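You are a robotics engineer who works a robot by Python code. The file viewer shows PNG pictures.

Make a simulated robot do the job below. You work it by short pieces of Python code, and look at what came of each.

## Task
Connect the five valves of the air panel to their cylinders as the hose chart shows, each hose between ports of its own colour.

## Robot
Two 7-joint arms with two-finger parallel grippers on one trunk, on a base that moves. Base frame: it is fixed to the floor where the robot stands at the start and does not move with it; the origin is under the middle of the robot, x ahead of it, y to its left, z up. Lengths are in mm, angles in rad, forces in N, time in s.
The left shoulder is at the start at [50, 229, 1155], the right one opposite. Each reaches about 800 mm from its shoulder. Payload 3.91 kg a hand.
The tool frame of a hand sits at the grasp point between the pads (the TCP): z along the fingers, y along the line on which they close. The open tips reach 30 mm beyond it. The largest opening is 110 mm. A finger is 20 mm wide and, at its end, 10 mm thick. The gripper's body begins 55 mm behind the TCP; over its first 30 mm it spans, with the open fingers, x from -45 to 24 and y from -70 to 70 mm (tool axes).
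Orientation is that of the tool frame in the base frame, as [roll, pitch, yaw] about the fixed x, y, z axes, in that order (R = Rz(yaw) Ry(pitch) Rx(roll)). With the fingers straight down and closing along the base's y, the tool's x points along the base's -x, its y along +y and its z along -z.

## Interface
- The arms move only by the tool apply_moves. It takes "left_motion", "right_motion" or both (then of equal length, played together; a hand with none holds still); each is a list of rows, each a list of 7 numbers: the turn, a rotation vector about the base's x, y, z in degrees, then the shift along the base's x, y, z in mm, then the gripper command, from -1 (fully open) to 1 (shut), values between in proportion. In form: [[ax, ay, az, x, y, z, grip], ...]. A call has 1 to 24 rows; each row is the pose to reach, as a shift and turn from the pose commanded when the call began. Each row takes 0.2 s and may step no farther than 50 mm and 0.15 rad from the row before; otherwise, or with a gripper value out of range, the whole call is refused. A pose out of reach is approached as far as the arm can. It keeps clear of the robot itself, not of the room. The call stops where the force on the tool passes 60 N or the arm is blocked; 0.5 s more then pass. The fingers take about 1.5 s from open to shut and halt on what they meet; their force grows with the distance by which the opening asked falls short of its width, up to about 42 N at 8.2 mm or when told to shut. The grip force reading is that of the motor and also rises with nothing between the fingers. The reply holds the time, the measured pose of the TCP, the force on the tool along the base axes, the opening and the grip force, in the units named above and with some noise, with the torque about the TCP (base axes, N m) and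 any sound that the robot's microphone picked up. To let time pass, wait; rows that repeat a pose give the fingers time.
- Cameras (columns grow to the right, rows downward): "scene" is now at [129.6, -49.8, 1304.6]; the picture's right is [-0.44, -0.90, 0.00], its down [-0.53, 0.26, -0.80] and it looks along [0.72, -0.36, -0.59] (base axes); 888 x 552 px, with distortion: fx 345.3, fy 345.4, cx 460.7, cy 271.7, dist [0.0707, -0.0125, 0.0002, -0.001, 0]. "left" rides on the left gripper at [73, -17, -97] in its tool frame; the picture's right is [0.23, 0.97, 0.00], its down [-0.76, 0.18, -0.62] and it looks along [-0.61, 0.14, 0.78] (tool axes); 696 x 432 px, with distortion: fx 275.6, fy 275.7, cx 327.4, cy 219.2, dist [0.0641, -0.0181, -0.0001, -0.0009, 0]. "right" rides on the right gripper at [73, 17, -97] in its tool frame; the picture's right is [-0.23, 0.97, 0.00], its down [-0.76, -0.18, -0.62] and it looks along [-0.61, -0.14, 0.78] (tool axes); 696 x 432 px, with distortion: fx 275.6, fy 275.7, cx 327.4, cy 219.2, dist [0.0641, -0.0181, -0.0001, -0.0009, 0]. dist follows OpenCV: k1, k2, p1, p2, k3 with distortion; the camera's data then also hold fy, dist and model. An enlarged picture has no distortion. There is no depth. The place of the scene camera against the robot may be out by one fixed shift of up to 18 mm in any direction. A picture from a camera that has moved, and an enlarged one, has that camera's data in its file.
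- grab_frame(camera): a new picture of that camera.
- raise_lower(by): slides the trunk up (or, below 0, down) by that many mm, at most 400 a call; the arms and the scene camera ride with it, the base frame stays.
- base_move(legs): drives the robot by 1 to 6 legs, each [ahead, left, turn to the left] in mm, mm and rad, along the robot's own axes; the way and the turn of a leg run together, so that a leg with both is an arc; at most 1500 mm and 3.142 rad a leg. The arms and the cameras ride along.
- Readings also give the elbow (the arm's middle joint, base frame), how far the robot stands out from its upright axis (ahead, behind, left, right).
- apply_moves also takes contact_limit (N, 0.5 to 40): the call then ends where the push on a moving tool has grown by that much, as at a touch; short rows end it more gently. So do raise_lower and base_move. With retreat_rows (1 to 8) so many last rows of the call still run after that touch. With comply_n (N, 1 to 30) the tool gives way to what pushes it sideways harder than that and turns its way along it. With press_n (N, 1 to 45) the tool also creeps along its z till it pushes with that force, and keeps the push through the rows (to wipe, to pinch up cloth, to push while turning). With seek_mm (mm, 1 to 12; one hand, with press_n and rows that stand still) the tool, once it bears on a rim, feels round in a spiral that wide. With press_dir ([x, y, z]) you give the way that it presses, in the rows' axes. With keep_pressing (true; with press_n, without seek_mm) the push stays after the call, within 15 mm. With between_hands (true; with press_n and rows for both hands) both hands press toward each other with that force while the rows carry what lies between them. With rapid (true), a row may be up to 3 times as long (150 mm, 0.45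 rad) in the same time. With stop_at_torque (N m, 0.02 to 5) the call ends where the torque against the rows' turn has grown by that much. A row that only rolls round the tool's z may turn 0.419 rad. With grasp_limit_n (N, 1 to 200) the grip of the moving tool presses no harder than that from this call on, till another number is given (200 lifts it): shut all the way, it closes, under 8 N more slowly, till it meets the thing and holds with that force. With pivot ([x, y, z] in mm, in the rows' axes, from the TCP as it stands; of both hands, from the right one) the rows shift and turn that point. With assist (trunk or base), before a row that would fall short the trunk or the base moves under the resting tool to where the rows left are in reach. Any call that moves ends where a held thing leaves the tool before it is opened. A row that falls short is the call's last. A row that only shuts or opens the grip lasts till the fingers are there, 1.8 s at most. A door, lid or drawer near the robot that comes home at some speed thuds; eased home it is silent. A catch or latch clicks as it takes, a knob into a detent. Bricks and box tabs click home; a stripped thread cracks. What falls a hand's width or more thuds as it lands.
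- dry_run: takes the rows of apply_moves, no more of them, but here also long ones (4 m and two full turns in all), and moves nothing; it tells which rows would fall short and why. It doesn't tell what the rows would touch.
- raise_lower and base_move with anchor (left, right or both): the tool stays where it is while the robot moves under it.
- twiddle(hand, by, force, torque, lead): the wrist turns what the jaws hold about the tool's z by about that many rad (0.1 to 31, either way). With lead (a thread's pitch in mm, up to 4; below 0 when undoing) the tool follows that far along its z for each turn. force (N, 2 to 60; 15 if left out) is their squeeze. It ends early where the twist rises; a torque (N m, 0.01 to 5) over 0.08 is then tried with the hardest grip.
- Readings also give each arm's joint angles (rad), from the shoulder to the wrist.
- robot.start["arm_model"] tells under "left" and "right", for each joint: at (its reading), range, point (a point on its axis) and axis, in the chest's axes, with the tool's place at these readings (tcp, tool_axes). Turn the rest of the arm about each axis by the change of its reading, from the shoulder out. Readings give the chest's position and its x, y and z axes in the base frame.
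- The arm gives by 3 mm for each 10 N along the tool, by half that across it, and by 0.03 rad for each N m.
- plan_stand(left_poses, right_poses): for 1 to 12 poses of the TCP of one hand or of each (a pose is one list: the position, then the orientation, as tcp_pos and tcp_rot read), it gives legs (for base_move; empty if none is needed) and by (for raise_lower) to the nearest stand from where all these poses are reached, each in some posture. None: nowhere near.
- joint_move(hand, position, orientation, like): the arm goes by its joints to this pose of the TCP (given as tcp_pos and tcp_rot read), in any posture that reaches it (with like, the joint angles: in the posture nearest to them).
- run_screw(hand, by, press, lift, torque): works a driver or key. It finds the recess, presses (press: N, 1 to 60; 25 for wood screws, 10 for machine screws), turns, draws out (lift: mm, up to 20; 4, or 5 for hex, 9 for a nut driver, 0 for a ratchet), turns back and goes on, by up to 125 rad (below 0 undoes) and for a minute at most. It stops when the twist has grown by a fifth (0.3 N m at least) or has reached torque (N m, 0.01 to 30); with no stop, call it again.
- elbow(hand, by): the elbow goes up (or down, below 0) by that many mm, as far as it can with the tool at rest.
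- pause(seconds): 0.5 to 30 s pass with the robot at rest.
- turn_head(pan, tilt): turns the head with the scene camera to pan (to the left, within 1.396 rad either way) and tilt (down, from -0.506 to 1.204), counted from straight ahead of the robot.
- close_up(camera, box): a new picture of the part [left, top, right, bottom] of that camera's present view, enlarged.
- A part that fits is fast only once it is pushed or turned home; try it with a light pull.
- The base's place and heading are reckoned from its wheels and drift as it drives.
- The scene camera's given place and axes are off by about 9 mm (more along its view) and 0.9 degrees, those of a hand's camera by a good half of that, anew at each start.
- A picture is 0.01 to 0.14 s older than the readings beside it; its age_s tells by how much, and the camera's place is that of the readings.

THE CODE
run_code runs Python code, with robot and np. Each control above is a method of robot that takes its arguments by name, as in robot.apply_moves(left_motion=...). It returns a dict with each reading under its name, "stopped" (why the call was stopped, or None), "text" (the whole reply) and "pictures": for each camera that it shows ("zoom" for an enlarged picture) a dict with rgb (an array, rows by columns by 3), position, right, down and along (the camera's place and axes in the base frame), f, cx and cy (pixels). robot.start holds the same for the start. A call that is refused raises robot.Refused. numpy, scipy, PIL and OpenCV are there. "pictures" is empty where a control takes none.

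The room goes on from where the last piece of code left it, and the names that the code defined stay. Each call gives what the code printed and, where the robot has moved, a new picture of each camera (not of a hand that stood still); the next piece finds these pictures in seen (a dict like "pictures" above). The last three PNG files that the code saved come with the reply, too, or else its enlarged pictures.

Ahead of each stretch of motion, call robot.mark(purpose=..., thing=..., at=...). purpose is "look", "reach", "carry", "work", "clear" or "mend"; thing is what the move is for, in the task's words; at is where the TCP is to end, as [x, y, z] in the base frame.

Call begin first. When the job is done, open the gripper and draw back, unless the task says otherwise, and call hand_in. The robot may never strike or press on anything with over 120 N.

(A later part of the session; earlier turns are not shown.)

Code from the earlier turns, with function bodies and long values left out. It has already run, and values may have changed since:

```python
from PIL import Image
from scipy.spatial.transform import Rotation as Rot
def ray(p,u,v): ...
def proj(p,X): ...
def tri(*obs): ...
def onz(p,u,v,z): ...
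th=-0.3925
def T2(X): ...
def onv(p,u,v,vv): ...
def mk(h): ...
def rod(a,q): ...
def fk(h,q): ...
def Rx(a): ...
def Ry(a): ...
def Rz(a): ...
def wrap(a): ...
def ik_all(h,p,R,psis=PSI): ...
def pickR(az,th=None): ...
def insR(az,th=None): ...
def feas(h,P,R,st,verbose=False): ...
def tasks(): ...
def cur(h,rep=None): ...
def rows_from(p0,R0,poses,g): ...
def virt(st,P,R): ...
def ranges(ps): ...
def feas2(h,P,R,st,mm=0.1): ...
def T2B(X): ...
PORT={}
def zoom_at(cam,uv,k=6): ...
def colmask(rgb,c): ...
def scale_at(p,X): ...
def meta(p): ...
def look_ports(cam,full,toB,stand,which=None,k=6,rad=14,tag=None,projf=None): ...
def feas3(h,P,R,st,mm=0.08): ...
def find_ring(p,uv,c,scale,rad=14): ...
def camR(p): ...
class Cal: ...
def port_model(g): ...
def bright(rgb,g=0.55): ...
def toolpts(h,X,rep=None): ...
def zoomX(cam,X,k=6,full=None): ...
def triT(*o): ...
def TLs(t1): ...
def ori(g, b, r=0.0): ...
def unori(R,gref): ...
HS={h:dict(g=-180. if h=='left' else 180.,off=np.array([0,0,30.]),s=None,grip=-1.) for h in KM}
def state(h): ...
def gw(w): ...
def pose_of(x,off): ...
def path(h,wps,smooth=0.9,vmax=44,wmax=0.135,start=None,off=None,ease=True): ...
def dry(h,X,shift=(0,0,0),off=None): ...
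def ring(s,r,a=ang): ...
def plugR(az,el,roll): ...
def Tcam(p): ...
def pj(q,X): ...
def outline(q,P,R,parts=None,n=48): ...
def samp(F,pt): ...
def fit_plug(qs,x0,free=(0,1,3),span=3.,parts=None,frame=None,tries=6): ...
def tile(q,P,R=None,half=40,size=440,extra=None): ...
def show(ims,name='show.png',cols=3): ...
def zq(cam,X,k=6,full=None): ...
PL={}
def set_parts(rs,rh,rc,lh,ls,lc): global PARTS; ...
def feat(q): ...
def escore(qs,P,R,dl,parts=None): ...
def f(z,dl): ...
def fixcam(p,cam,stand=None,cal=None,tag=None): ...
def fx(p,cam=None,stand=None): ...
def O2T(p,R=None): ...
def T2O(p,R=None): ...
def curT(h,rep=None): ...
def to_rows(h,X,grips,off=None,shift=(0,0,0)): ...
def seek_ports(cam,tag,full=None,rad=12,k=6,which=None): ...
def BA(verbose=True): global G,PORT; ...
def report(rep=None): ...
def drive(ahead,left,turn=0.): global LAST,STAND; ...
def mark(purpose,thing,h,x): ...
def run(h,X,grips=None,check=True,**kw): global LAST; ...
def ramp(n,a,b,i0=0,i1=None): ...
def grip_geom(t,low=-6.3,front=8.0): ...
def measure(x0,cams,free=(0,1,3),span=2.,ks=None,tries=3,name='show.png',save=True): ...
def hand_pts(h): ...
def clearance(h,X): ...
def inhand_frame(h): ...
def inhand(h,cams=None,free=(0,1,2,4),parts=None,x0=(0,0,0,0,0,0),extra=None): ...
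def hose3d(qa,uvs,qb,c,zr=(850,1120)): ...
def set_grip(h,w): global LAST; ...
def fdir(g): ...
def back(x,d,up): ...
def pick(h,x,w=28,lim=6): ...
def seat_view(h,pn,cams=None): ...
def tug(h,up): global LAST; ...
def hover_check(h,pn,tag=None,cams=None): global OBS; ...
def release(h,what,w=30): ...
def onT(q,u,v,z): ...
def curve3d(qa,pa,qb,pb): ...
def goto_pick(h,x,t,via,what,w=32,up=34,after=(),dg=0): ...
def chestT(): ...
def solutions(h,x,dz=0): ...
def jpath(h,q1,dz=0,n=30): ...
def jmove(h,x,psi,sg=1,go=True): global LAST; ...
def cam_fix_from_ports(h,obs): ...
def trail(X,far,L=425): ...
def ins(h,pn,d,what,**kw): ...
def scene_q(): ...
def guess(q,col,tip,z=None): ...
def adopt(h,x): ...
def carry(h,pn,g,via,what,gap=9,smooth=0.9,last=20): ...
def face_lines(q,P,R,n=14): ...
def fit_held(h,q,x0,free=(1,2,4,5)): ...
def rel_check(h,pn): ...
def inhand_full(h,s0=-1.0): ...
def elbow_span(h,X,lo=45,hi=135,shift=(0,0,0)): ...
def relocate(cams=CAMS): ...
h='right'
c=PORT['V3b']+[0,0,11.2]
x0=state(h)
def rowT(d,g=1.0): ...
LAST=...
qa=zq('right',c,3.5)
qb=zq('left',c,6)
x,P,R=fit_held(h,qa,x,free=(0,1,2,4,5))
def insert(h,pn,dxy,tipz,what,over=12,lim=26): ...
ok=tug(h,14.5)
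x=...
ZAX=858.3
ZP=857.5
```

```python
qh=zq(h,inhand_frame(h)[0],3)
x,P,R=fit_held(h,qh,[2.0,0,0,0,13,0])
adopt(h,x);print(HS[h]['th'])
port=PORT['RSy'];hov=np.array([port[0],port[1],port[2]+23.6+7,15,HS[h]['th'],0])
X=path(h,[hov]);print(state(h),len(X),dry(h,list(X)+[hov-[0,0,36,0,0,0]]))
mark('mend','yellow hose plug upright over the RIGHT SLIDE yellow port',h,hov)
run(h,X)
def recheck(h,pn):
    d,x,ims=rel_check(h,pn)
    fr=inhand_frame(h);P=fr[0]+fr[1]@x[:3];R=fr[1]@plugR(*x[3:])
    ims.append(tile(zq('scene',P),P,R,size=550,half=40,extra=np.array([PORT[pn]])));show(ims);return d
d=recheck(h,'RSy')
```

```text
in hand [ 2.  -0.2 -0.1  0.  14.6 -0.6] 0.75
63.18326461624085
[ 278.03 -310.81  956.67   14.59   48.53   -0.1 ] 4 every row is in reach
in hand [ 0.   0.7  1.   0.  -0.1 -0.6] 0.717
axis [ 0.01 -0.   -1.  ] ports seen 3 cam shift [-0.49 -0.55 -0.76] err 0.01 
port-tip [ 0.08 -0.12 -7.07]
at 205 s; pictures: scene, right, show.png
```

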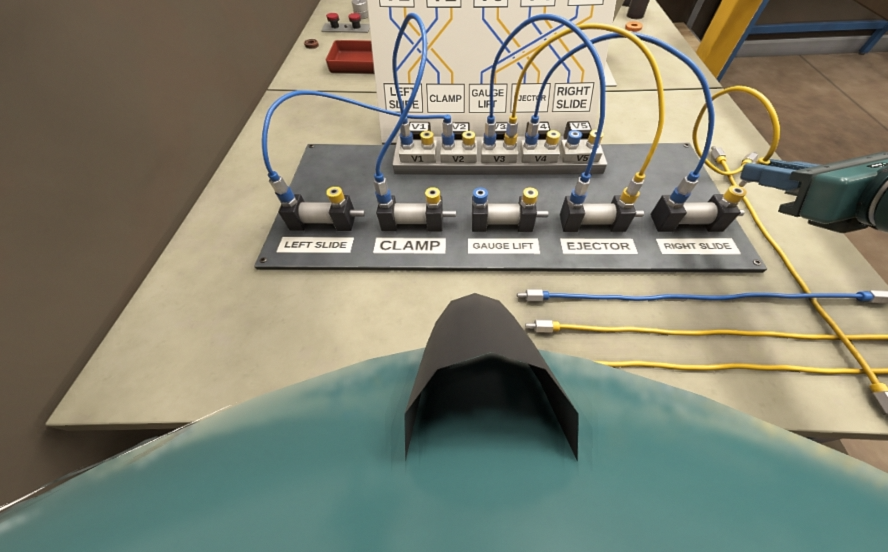

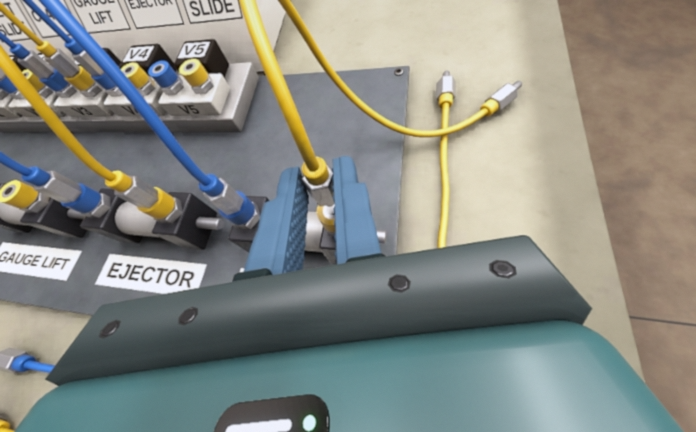

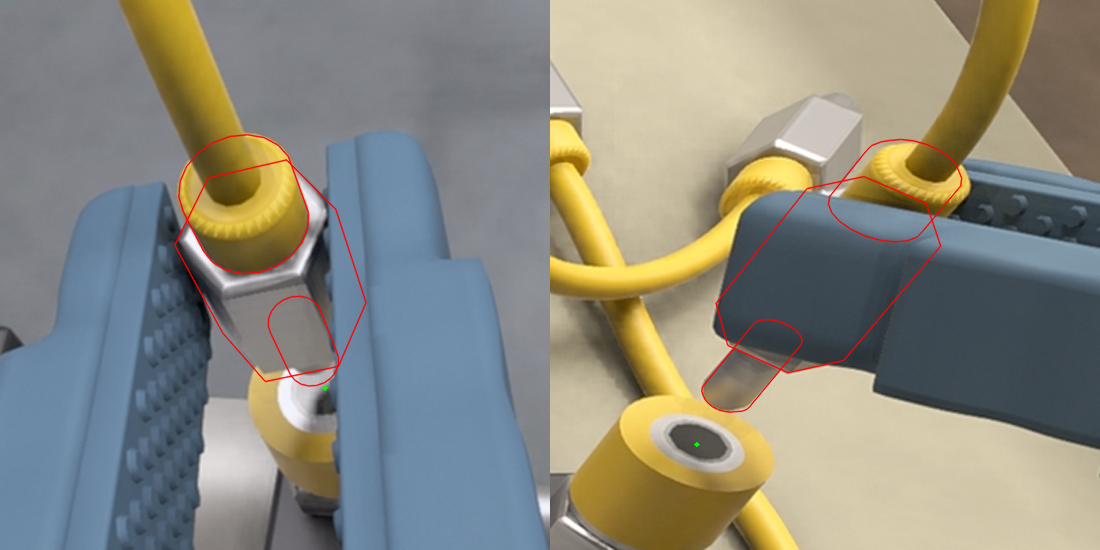

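```python
ok=ins(h,'RSy',d,'yellow hose plug into the RIGHT SLIDE yellow port');print(ok)
def camq(c): return Tcam(fixcam(robot.grab_frame(camera=c)['pictures'][c],c))
rq=camq('right');Image.fromarray(rq['rgb']).save('r.png')
zs=zq('scene',[380,-370,920],4);Image.fromarray(zs['rgb']).save('z.png')
lq=zq('left',[400,-380,900],5);Image.fromarray(lq['rgb']).save('l.png')
```

```text
depth 13.2 moved [ -1.9  -1.1 -20.3   0.1   1.2  -0.3] F [ 2.8  0.3 16. ] heard snap stopped None []
tug force [8.04, 1.67, -7.2] [7.7, 1.8, -8.7] rise 0.1 None
True
at 208 s; pictures: scene, right, r.png, z.png, l.png
```

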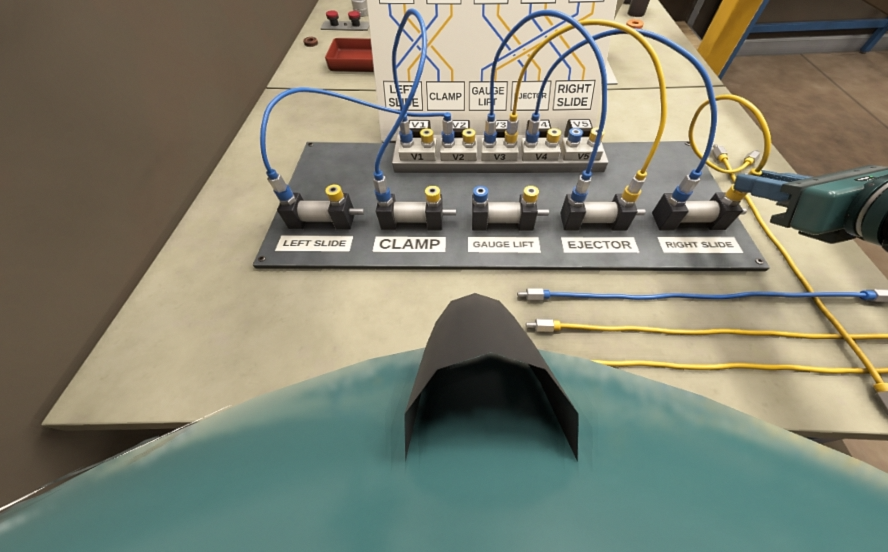

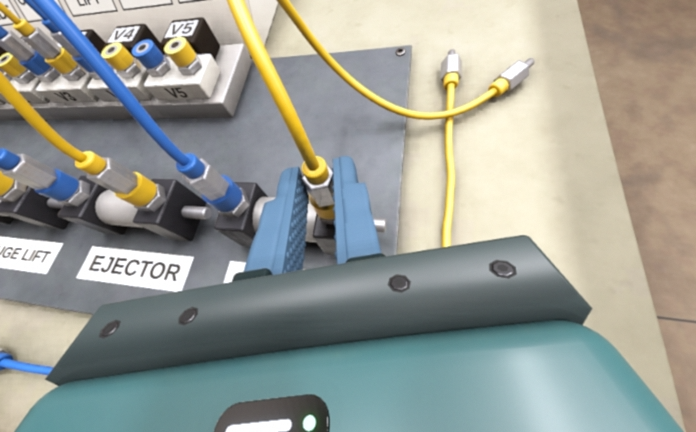

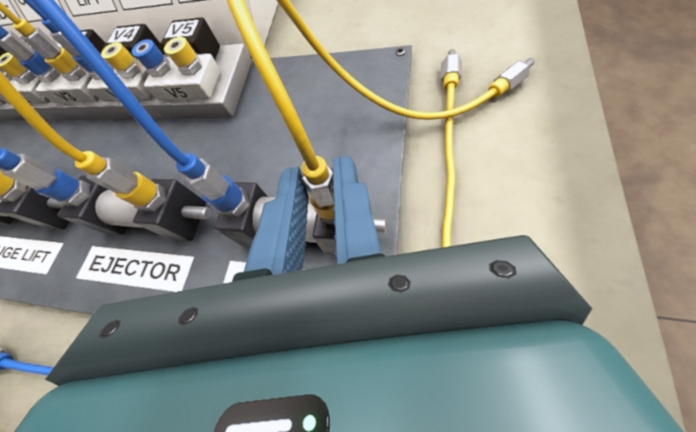

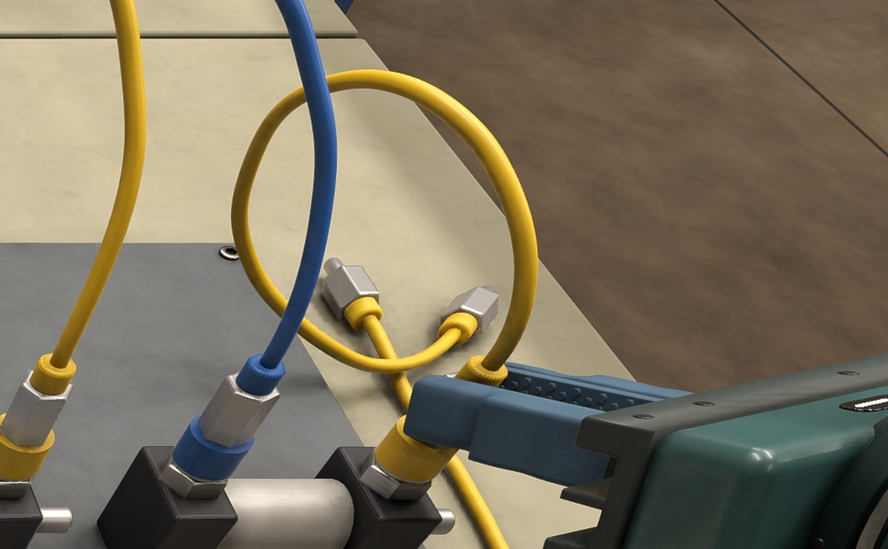

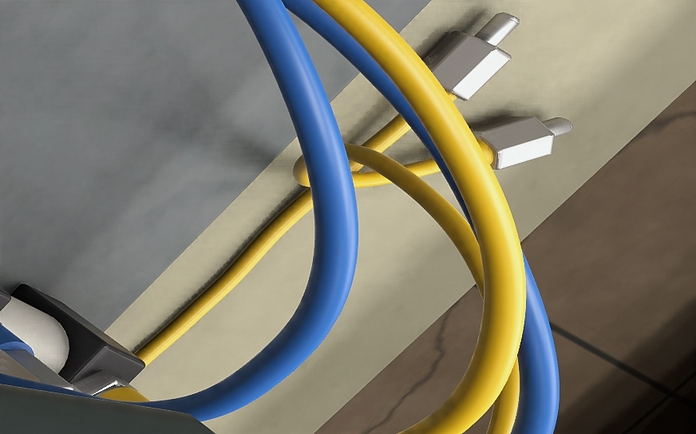

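```python
x,ims=measure(guess(rq,(493,92),(533,60)),['right','scene','left'],free=(0,1,2,3,4),span=3,save=False,tries=4);PL['SY2f']=x;show(ims)
curve3d(rq,[(480,102),(455,114),(425,116),(395,107),(365,91),(335,65),(305,30),(286,2),(238,3),(255,45),(275,92),(295,130)],zs,[(455,332),(430,353),(395,366),(350,357),(305,328),(265,285),(240,225),(250,160),(285,105),(350,80),(420,92),(480,137),(517,210),(526,280),(515,330),(492,365)])
```

```text
plug [ 437.61 -440.79  858.89  -43.93   -1.36    0.  ] 0.358
(480, 102) [[416.0, -417.0, 854.0], [449.0, -426.0, 820.0], [372.0, -404.0, 899.0]]
(455, 114) [[352.0, -386.0, 909.0]]
(425, 116) [[362.0, -368.0, 897.0], [387.0, -370.0, 870.0], [333.0, -365.0, 929.0]]
(395, 107) [[388.0, -345.0, 880.0], [320.0, -348.0, 950.0]]
(365, 91) [[392.0, -320.0, 895.0], [313.0, -334.0, 968.0]]
(335, 65) [[399.0, -297.0, 915.0], [313.0, -323.0, 983.0]]
(305, 30) [[401.0, -280.0, 943.0], [316.0, -312.0, 996.0]]
(286, 2) [[398.0, -273.0, 963.0], [322.0, -305.0, 1004.0]]
(238, 3) [[372.0, -255.0, 979.0], [309.0, -293.0, 1013.0]]
(255, 45) [[365.0, -258.0, 959.0], [298.0, -299.0, 1005.0]]
(275, 92) [[345.0, -269.0, 942.0], [287.0, -304.0, 994.0]]
(295, 130) [[320.0, -286.0, 935.0], [280.0, -310.0, 980.0]]
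at 208 s; pictures: show.png
```

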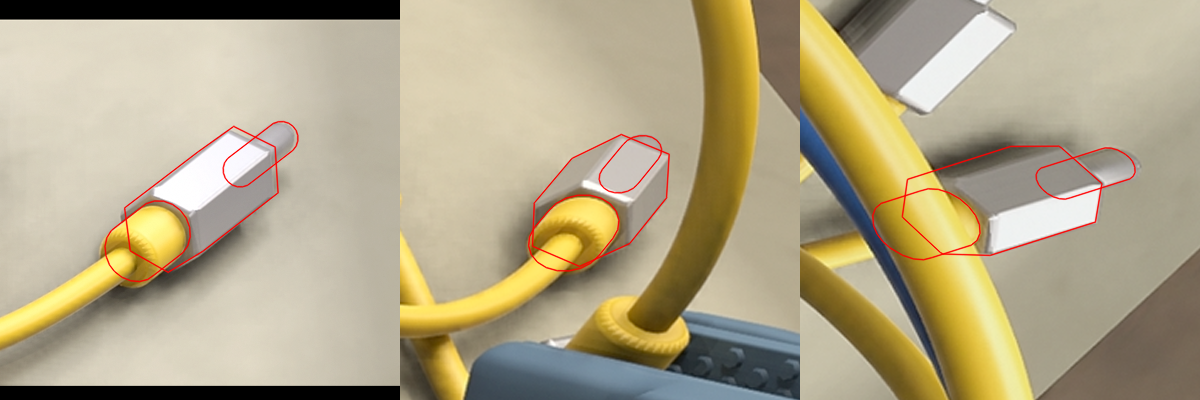

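```python
w1=release(h,'yellow hose plug in the RIGHT SLIDE port',30)
x=PL['SY2f'].copy();x[2]=ZP;x[3]=-46;x[4]=0
CARRY=[[425,-428,940,130,-27],[385,-390,1010,112,-10],[360,-310,1050,82,25],[400,-180,1005,76,56]]
ok=goto_pick(h,x,60,[w1,[250,-420,1050,60,18],[385,-450,985,120,-24]],'far plug of the yellow hose for V4',w=30,after=CARRY+[[424,-75,962,78,60],[424,-75,922,78,60]])
if ok:
    report();x[2]=ZAX
    x,i3=measure(x,['right'],free=(0,1,3,5),save=False)
    x2,i4=measure(x,['right','left','scene'],free=(0,1,2,3,4),save=False)
    show(i3+i4,cols=2)
```

```text
22 {'wall': 814.0, 'rail': 40.0, 'table': 93.0, 'chart': 17.0, 'ports': 18.0}
t 214.6 stopped: None
EXTRA {"right joints allow a turn about the tool's z of": [5.061, -0.873]}
left x [ 347.8  280.1 1188.8   15.1   16.     0.3] w 30.0 gf 0.0 F [ 0.1 -0.8 -0.2] q [ 2.09  0.49 -1.67  1.16 -1.43  1.72  0.9 ] E [  64.  433. 1301.]
right x [ 432.  -437.8  893.3  134.4  -29.8   -0.2] w 29.7 gf 0.0 F [-0.2  0.1 -1. ] q [ 1.55  0.76 -1.87  0.83 -1.81  1.02 -2.11] E [  63. -356. 1152.]
chest [-229.9   70.5 1162.3]
plug [ 438.18 -441.16  858.3   -43.74    0.     -7.02] 0.454
plug [ 437.39 -440.15  859.37  -43.97   -0.91   -7.02] 0.378
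at 215 s; pictures: scene, right, show.png
```

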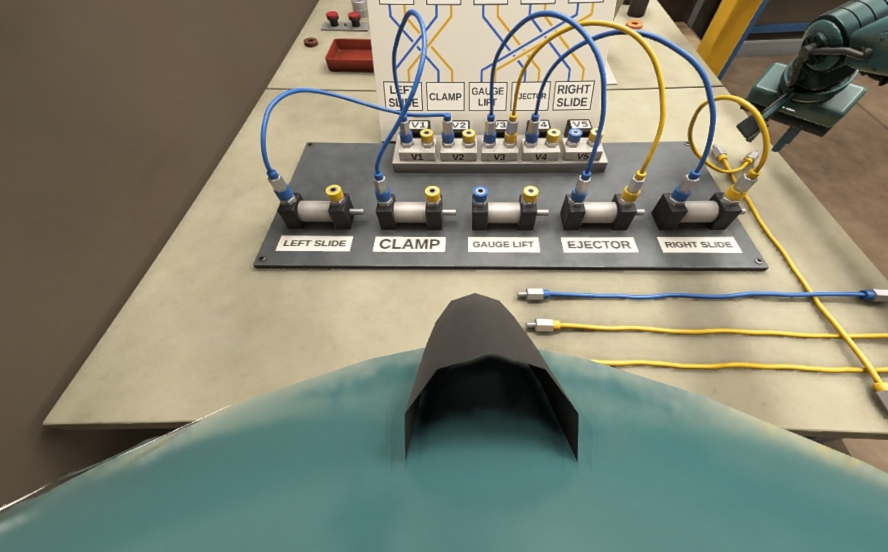

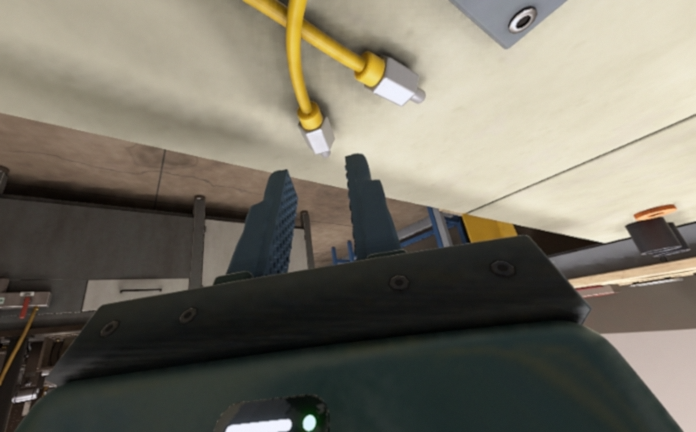

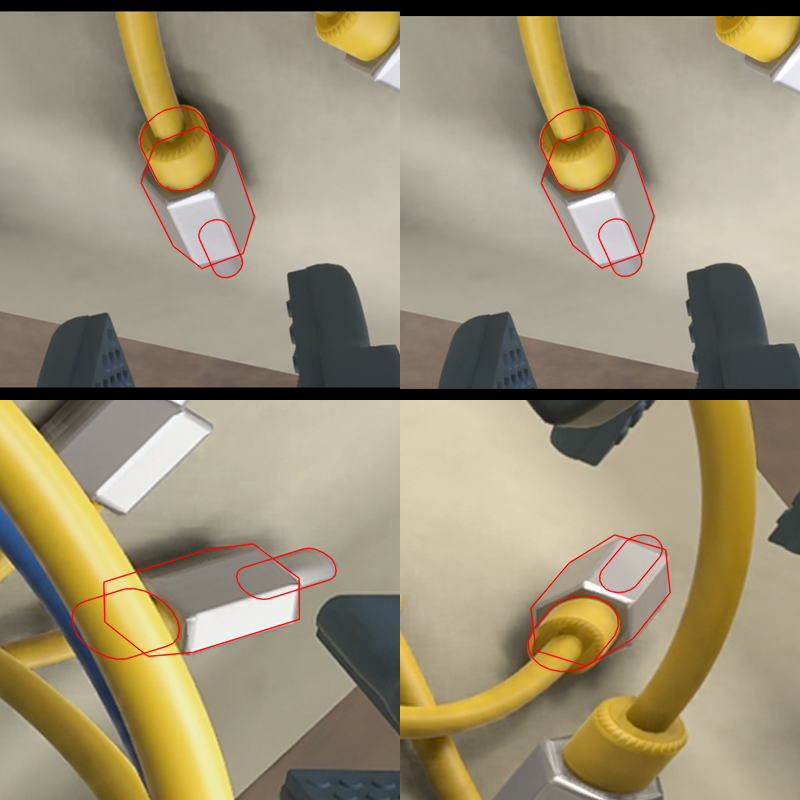

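```python
import inspect
report()
```

```text
t 214.6 stopped: None
EXTRA {"right joints allow a turn about the tool's z of": [5.061, -0.873]}
left x [ 347.8  280.1 1188.8   15.1   16.     0.3] w 30.0 gf 0.0 F [ 0.1 -0.8 -0.2] q [ 2.09  0.49 -1.67  1.16 -1.43  1.72  0.9 ] E [  64.  433. 1301.]
right x [ 432.  -437.8  893.3  134.4  -29.8   -0.2] w 29.7 gf 0.0 F [-0.2  0.1 -1. ] q [ 1.55  0.76 -1.87  0.83 -1.81  1.02 -2.11] E [  63. -356. 1152.]
chest [-229.9   70.5 1162.3]
at 215 s; pictures: none, as the robot has not moved
```

```python
h='right'
ok=pick(h,[437.8,-440.7,ZP,-44.5],28);print(ok)
xi,a=inhand_full(h);print(np.round(xi,1));show([a])
```

```text
at pick [ 1.3 -0.1  2.  -0.3  0.   0. ] None
width 17.0
True
in hand [-1.   0.3 -0.7  0.  -1.  -0.5] 0.673
[-1.   0.3 -0.7  0.  -1.  -0.5]
at 217 s; pictures: scene, right, show.png
```

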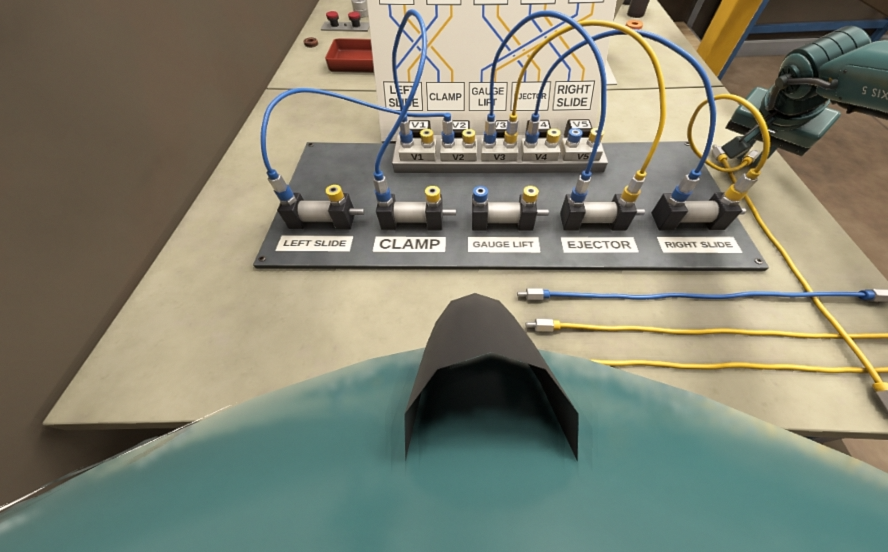

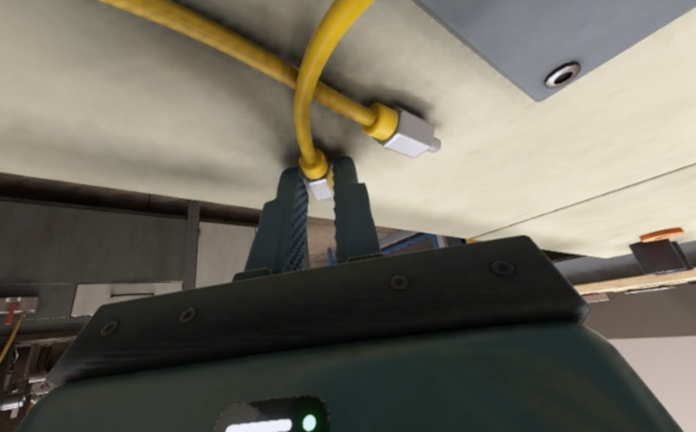

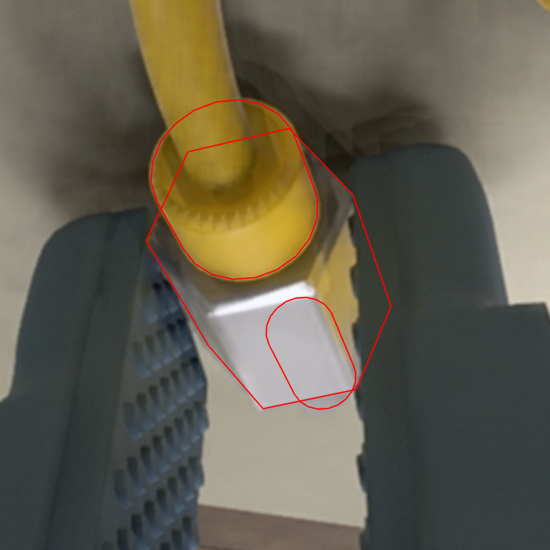

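```python
adopt(h,xi*[1,0.5,0.6,0,0,1])
d=carry(h,'V4y',78,CARRY,'yellow hose plug to V4 yellow port',last=0);print(d)
```

```text
19 {'wall': 612.0, 'rail': 71.0, 'table': 82.0, 'chart': 14.0, 'ports': 7.0}
t 221.4 stopped: None
EXTRA {"right joints allow a turn about the tool's z of": [4.712, -1.571]}
left x [ 347.9  280.  1188.8   15.1   16.     0.3] w 30.0 gf 0.1 F [-0.1 -0.1 -0.8] q [ 2.08  0.49 -1.67  1.18 -1.44  1.71  0.91] E [  63.  434. 1302.]
right x [424.  -75.8 957.2  77.9  60.   -0.1] w 17.0 gf 41.7 F [ 0.5  0.2 -0.8] q [ 1.28  0.56 -1.26  0.78 -0.81  1.17 -1.42] E [  89. -304. 1092.]
chest [-230.    69.2 1167.6]
in hand [ 0.  -1.1 -0.6  0.   4.7 -2.7] 0.755
axis [-0.01 -0.08 -1.  ] ports seen 2 cam shift [ 0.13 -0.08 -0.29] err 0.06 
port-tip [ 0.74  1.99 -6.75]
[ 0.74  1.99 -6.75]
at 221 s; pictures: scene, right, show.png
```

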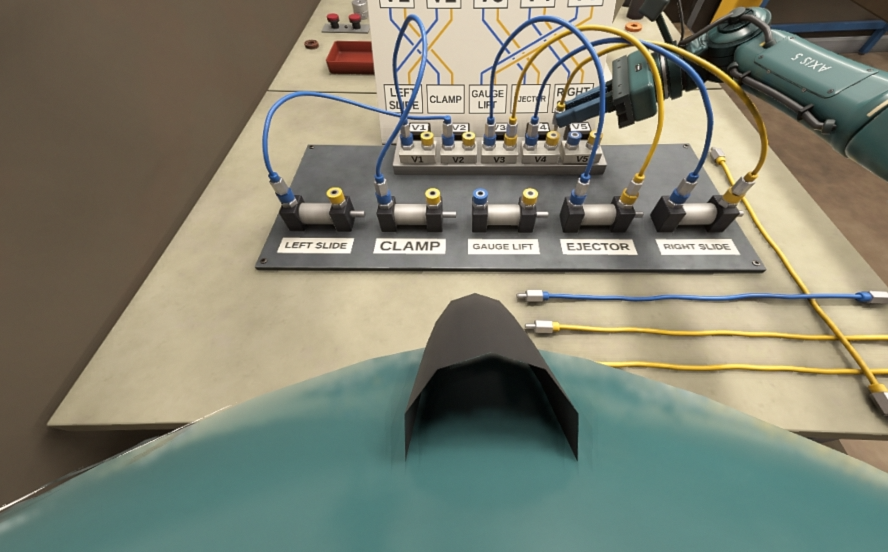

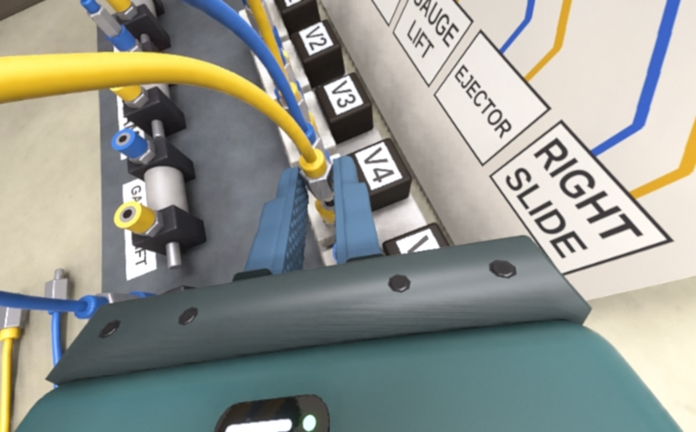

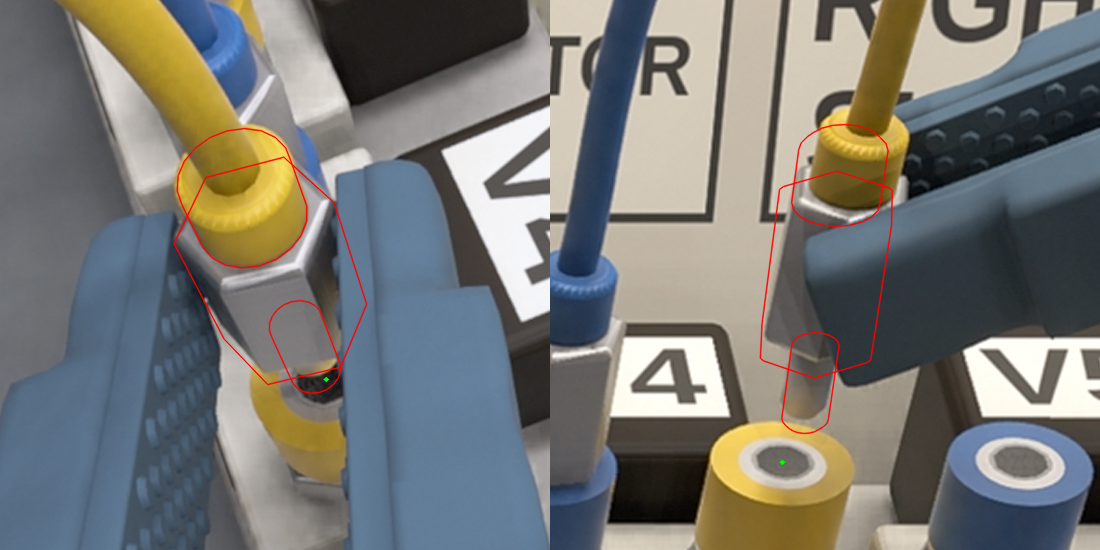

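```python
d2=np.array([0.7,1.8,-7.6])
r=ins(h,'V4y',d2,'yellow hose plug into V4 yellow port');print(r);report()
```

```text
depth 14.3 moved [ -0.5   0.1 -21.9   0.    1.4  -0.3] F [ 0.7  2.2 11.8] heard snap stopped None []
tug force [2.36, 1.72, -5.27] [1.2, 2.0, -6.2] rise -0.0 None
True
t 224.5 stopped: None
EXTRA {'left_mean force': [-0.27, -0.21, -0.05], 'right_mean force': [2.36, 1.72, -5.27], "right joints allow a turn about the tool's z of": [4.712, -1.571]}
left x [ 347.9  281.  1189.8   15.1   15.9    0.3] w 30.0 gf 0.0 F [ 0.3  0.7 -0.1] q [ 2.08  0.49 -1.67  1.17 -1.44  1.71  0.91] E [  63.  434. 1301.]
right x [423.7 -74.5 935.3  78.   59.8  -0. ] w 17.0 gf 42.1 F [ 0.3  2.3 -6.2] q [ 1.24  0.54 -1.26  0.75 -0.82  1.17 -1.46] E [  86. -296. 1084.]
chest [-230.6   69.8 1167. ]
at 225 s; pictures: scene, right
```

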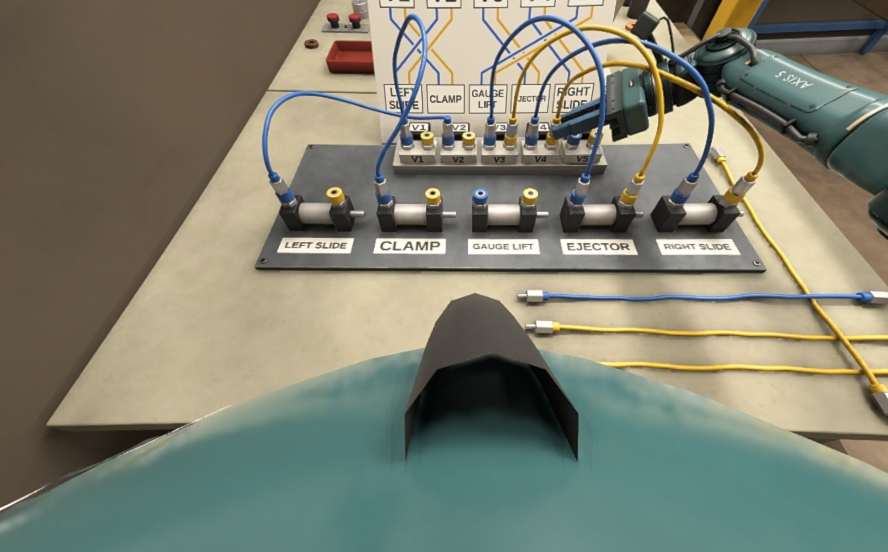

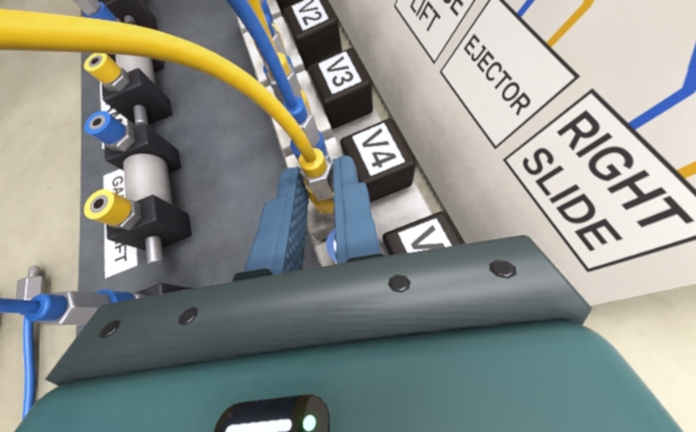

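```python
print(PL)
x,ims=measure([143.6,-23.3,ZAX,91,0,0],cams=['scene']) if False else (None,None)
```

```text
{'L1i': array([ 163.46,   47.44,  857.19, -112.23,   -0.37,    0.  ]), 'L1o': array([137.32, 509.76, 857.  ,  95.84,   0.  ,   0.  ]), 'L2o': array([160.7 ,  81.65, 860.74, 124.21,   0.  ,   0.  ]), 'L2i': array([ 72.5 ,  63.59, 857.  , -92.37,   0.  ,   0.  ]), 'L3o': array([107.29, 205.25, 859.6 , 130.88,   0.  ,   0.  ]), 'L3i': array([ 23.84,  69.49, 857.  , -89.56,   0.  ,   0.  ]), 'SBn': array([ 40.69, 446.21, 857.  , 180.39,   0.  ,   0.  ]), 'SYLn': array([197.81, 470.72, 858.  , 179.49,   0.  ,   0.  ]), 'R1i': array([143.64, -23.25, 857.  ,  91.03,   0.  ,   0.  ]), 'R1o': array([ 146.64, -465.56,  857.  ,  -92.46,    0.  ,    0.  ]), 'R2i': array([ 96.15, -30.18, 857.  ,  89.56,   0.  ,   0.  ]), 'R2o': array([  88.88, -471.98,  857.  ,  -91.66,    0.  ,    0.  ]), 'R3i': array([ 47.98, -25.95, 857.  ,  90.62,   0.  ,   0.  ]), 'R3o': array([  47.55, -467.68,  857.  ,  -90.27,    0.  ,    0.  ]), 'SY1n': array([  10.79, -389.64,  857.  ,  178.34,    0.  ,    0.  ]), 'SY2n': array([ 201.24, -456.75,  859.6 ,  183.48,    0.  ,    0.  ]), 'SBf': array([389.81, 457.76, 858.  ,  27.15,   0.  ,   2.44]), 'SYLf': array([161.92, 128.76, 859.6 , 141.98,   0.  ,  -1.33]), 'SY2f': array([ 437.61, -440.79,  858.89,  -43.93,   -1.36,    0.  ])}
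at 225 s; pictures: none, as the robot has not moved
```

```python
x,ims=measure([143.6,-23.3,ZAX,91,0,0],['scene'],span=4.)
R1i=x.copy()
h='right'
s0=state(h)
sv=dict(off=HS[h]['off'].copy(),s=HS[h]['s'].copy(),th=HS[h]['th'])
via=[back(s0,38,28),[418,-200,1020,76,55],[380,-280,1110,60,40],[220,-250,1130,0,15],[150,-90,990,-75,-20]]
off,_=grip_geom(60)
gp=np.array([x[0],x[1],ZP,-89,-30,0])
X=path(h,via+[back(gp,-5,34)]);print(len(X),clearance(h,X));print(dry(h,X))
for g in (25,35,45):
    aft=[gp,[150,-10,920,-80,-20,0],[175,20,1000,-20,20,0],[250,45,1000,g-8,52,0],[280,51.8,959,g,60,0],[280,51.8,921,g,60,0]]
    print(g,dry(h,list(X[len(X)%3::3])+aft),clearance(h,[np.array([280,51.8,935,g,60,0])]))
```

```text
plug [144.12 -23.73 858.3   90.52   0.     0.  ] 0.526
30 {'wall': 567.0, 'rail': 138.0, 'table': 94.0, 'chart': 21.0, 'ports': 14.0}
every row is in reach
25 right hand would fall short: row 16 (row 16: joint 5 at its end (1 is at the shoulder); short by 39.0 mm and 0.017 rad; another posture of the arm reaches the last pose; with assist the robot looks for a place from which the rows are in reach) {'wall': 456.0, 'rail': 462.0, 'table': 89.0, 'chart': 203.0, 'ports': 2.0}
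35 every row is in reach {'wall': 470.0, 'rail': 433.0, 'table': 89.0, 'chart': 199.0, 'ports': 2.0}
45 every row is in reach {'wall': 472.0, 'rail': 408.0, 'table': 89.0, 'chart': 196.0, 'ports': 2.0}
at 225 s; pictures: scene, show.png
```

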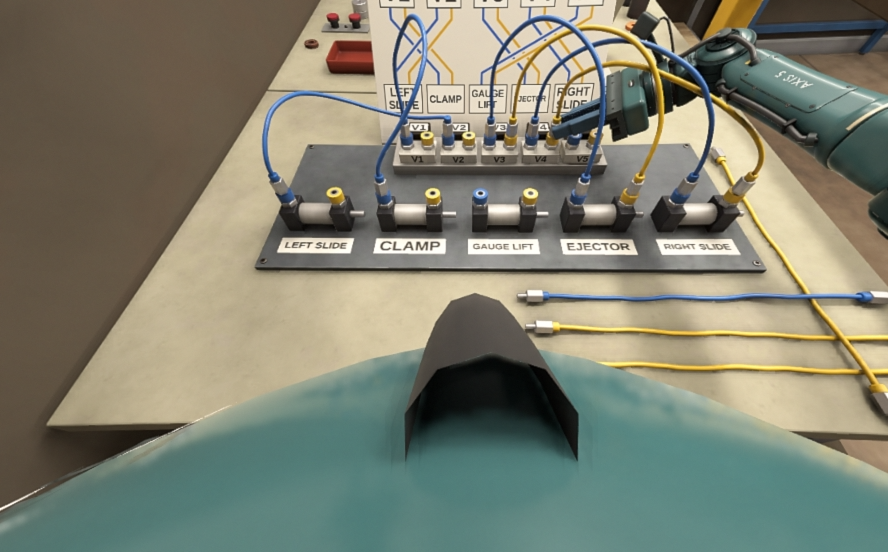

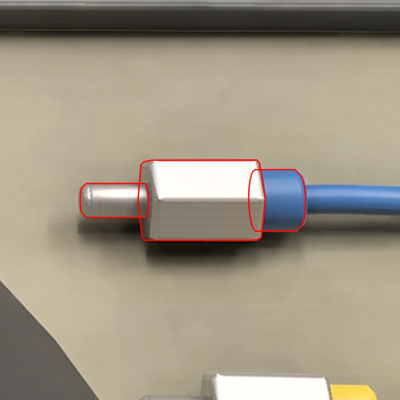

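```python
w0=release(h,'yellow hose plug in V4 yellow port',25)
via=[w0,[418,-200,1020,76,55],[380,-280,1110,60,40],[220,-250,1130,0,15],[150,-90,990,-75,-20]]
HS[h]['off'],HS[h]['s']=grip_geom(60);HS[h]['th']=60
gp=np.array([R1i[0],R1i[1],ZP,R1i[3]-180,-30,0])
X=path(h,via+[back(gp,-5,34)]);print(len(X),clearance(h,X),dry(h,X))
G=ramp(len(X),HS[h]['grip'],gw(30),5,10)
k=int(np.argmin(np.linalg.norm(X[:,:3]-[300,-265,1125],axis=1)))+1
mark('reach','blue hose plug',h,gp)
ok=run(h,X[:k],G[:k],check=False)
MID={c:LAST['pictures'].get(c) for c in ('scene','right')};print(k,state(h).round(0),[c for c in LAST['pictures']])
if ok: ok=run(h,X[k:],G[k:],check=False)
report()
x,ims=measure(R1i,['right'],span=3.)
from PIL import Image
if MID['right'] is not None: Image.fromarray(MID['right']['rgb']).save('mid.png')
```

```text
30 {'wall': 568.0, 'rail': 139.0, 'table': 93.0, 'chart': 21.0, 'ports': 14.0} every row is in reach
11 [ 304. -269. 1124.   32.   28.   -0.] []
t 233.1 stopped: None
EXTRA {"right joints allow a turn about the tool's z of": [0.349, -5.585]}
left x [ 346.9  279.6 1189.1   15.1   16.     0.3] w 30.0 gf 0.1 F [-0.1  0.4 -0.6] q [ 2.08  0.49 -1.67  1.18 -1.44  1.71  0.91] E [  60.  431. 1306.]
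right x [145.5 -27.5 891.3 -89.5 -30.3   0. ] w 29.8 gf 0.0 F [ 0.1 -0.4  0.1] q [ 1.5   0.97 -1.8   2.11 -1.5   0.88  2.62] E [  16. -400. 1150.]
chest [-229.8   70.7 1167.5]
plug [144.99 -22.93 858.3   90.18   0.     0.  ] 0.462
at 233 s; pictures: scene, right, show.png
```

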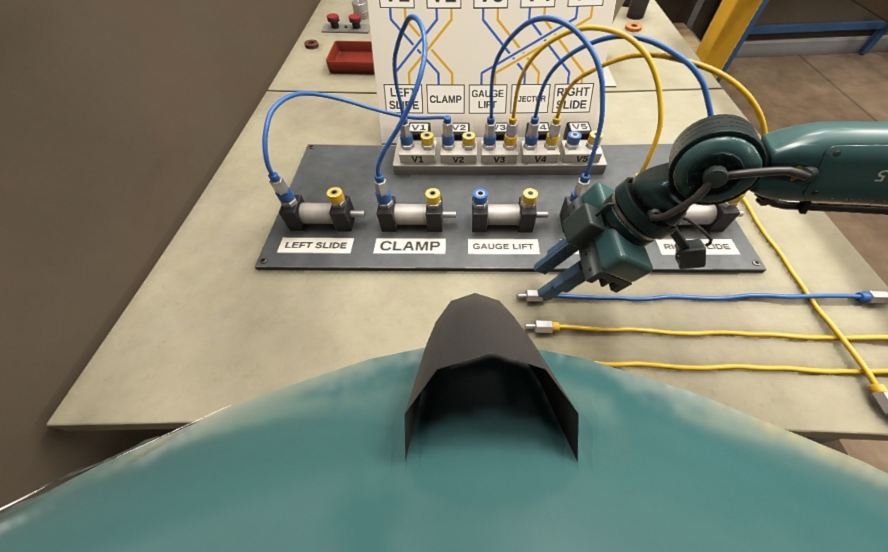

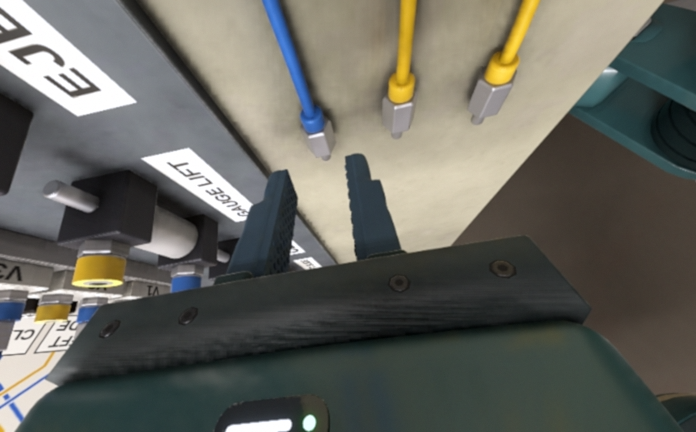

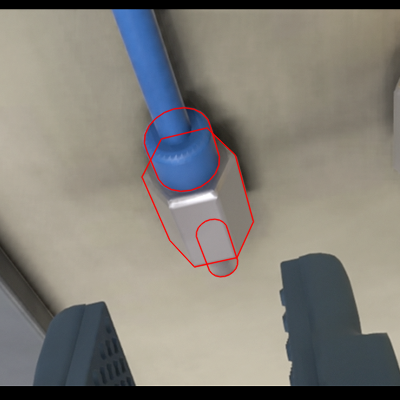

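```python
x2,_=measure([96.2,-30.2,ZAX,90,0,0],['right'],span=3.,save=False);x3,_=measure([48,-26,ZAX,90.6,0,0],['right'],span=3.,save=False)
PL['R2i_h']=x2;PL['R3i_h']=x3
ok=pick(h,[144.7,-23.3,ZP,90.3],28);print(ok)
xi,a=inhand_full(h);show([a])
```

```text
plug [ 97.12 -29.76 858.3   89.11   0.     0.  ] 0.432
plug [ 48.34 -25.35 858.3   90.08   0.     0.  ] 0.485
at pick [-1.6 -0.7  0.2  0.2  0.5 -0. ] None
width 17.0
True
in hand [-1.  -2.3  2.5  0.   4.  -1.6] 0.6
at 236 s; pictures: scene, right, show.png
```

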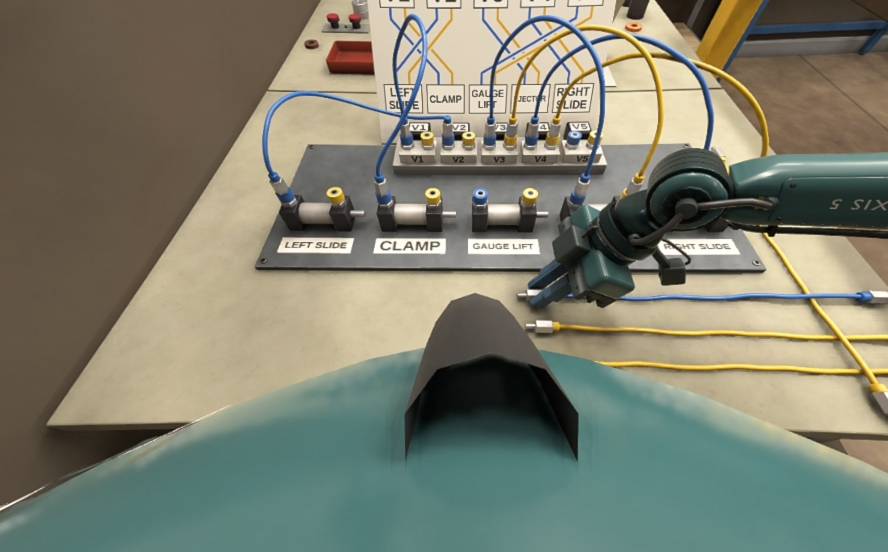

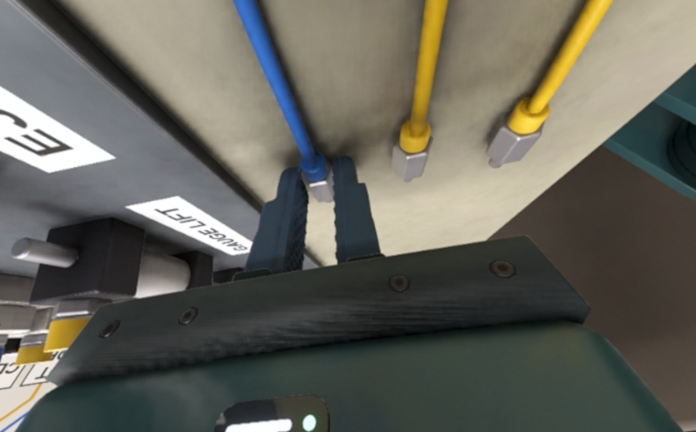

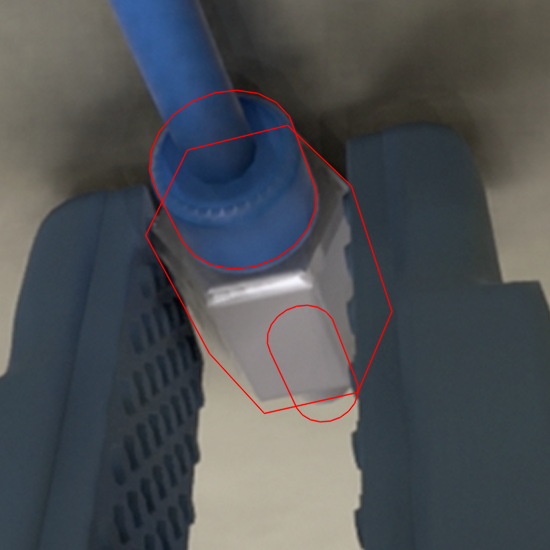

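```python
adopt(h,xi*[1,0.5,0.6,0,0,1])
d=carry(h,'GLb',38,[[148,-12,920,-80,-20],[170,25,1000,-20,20],[245,55,1005,30,52]],'blue hose plug to GAUGE LIFT blue port',last=15);print(d)
```

```text
22 {'wall': 429.0, 'rail': 368.0, 'table': 81.0, 'chart': 196.0, 'ports': 26.0}
t 240.7 stopped: None
EXTRA {"right joints allow a turn about the tool's z of": [3.142, -4.363]}
left x [ 346.5  279.5 1189.6   15.1   16.     0.3] w 30.0 gf 0.0 F [ 0.9  0.  -0.5] q [ 2.08  0.49 -1.67  1.17 -1.44  1.71  0.91] E [  59.  431. 1300.]
right x [280.3  53.7 960.6  38.1  59.9   0.3] w 17.0 gf 41.6 F [ 0.3  0.2 -0.7] q [ 1.6   0.71 -1.94  2.1  -2.85  0.72  1.45] E [  72. -343. 1166.]
chest [-230.8   70.  1167. ]
in hand [ 0.   1.9 -0.1  0.   5.  -0.8] 0.749
axis [-0.07 -0.05 -1.  ] ports seen 4 cam shift [-0.03 -0.59  0.74] err 0.03 
port-tip [  0.38   1.65 -11.23]
[  0.38   1.65 -11.23]
at 241 s; pictures: scene, right, show.png
```

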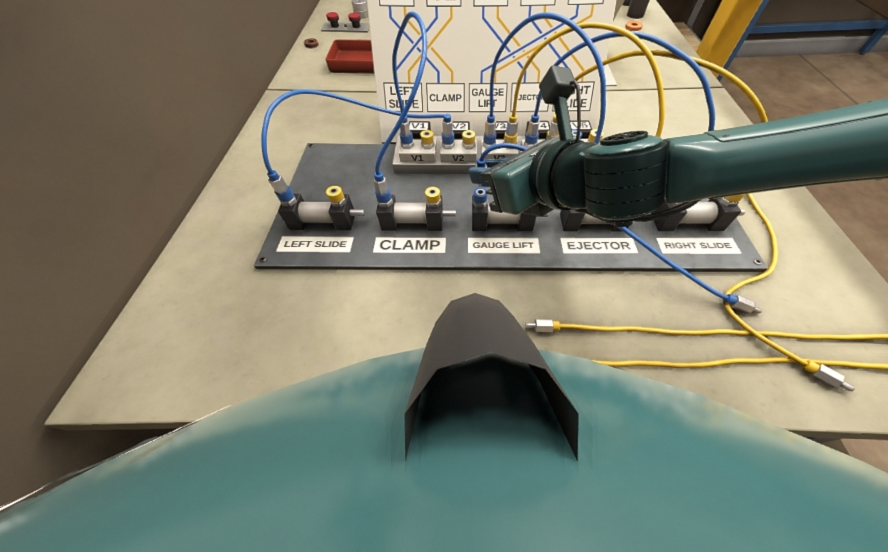

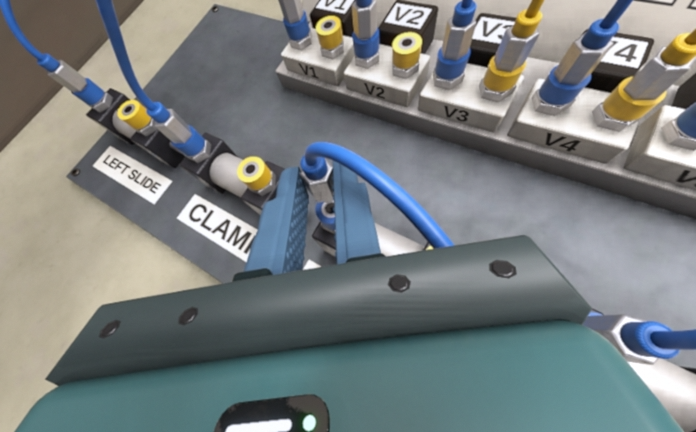

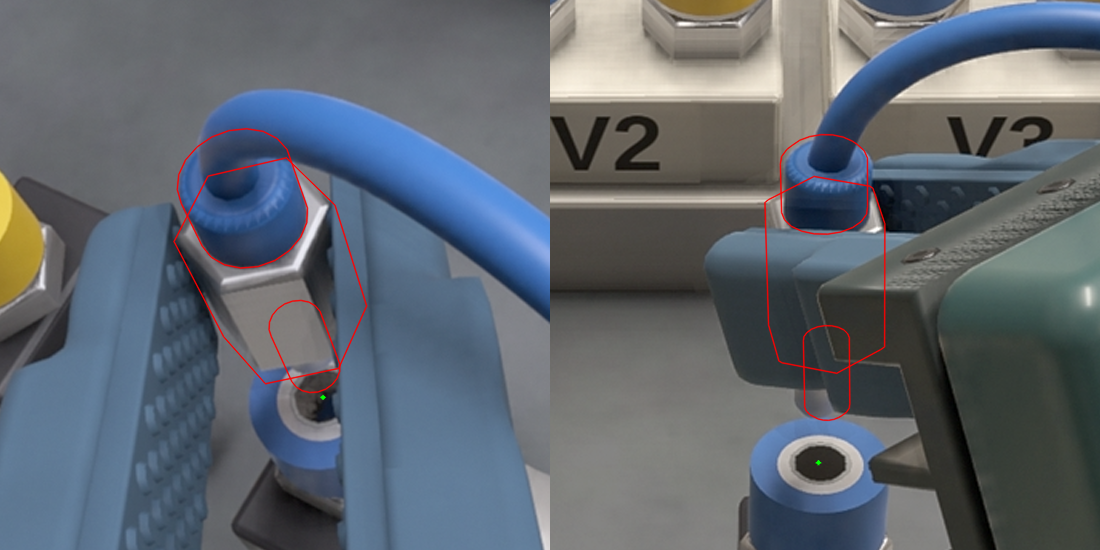

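```python
def rel2(h,pn,pitches=(0,2,5),scene=True):
    obs=seek_ports(h,'tmp',k=3,rad=6)
    z,e=cam_fix_from_ports(h,obs) if len(obs)>=2 else (np.zeros(6),-1)
    fr=inhand_frame(h);q=zq(h,fr[0],3);Q=Rot.from_rotvec(z[3:]).as_matrix();ims=[];out=[]
    qs=zq('scene',fr[0]) if scene else None
    for p in pitches:
        x,P,R=fit_held(h,q,[0,0,0,0,p,HS[h]['res'][5]],free=(1,2,5))
        cor=lambda Y:q['position']+z[:3]+Q@(Y-q['position'])
        tip=cor(P+R[:,0]*23.6);d=PORT[pn]-tip;print(p,'d',d.round(2));out.append(d)
        a=tile(q,P,R,size=360,half=24)
        if scene: a=np.concatenate([a,tile(qs,cor(P),Q@R,size=360,half=36,extra=np.array([PORT[pn]]))],0)
        ims.append(a)
    show(ims);return out
ds=rel2(h,'GLb')
```

```text
in hand [ 0.   1.9 -1.4  0.   0.   1.5] 0.735
0 d [ -2.19  -0.4  -11.13]
in hand [ 0.   1.9 -1.1  0.   2.   1.4] 0.725
2 d [ -1.35   0.31 -11.15]
in hand [ 0.   1.9 -0.2  0.   5.  -0.9] 0.75
5 d [  0.37   1.65 -11.23]
at 241 s; pictures: show.png
```

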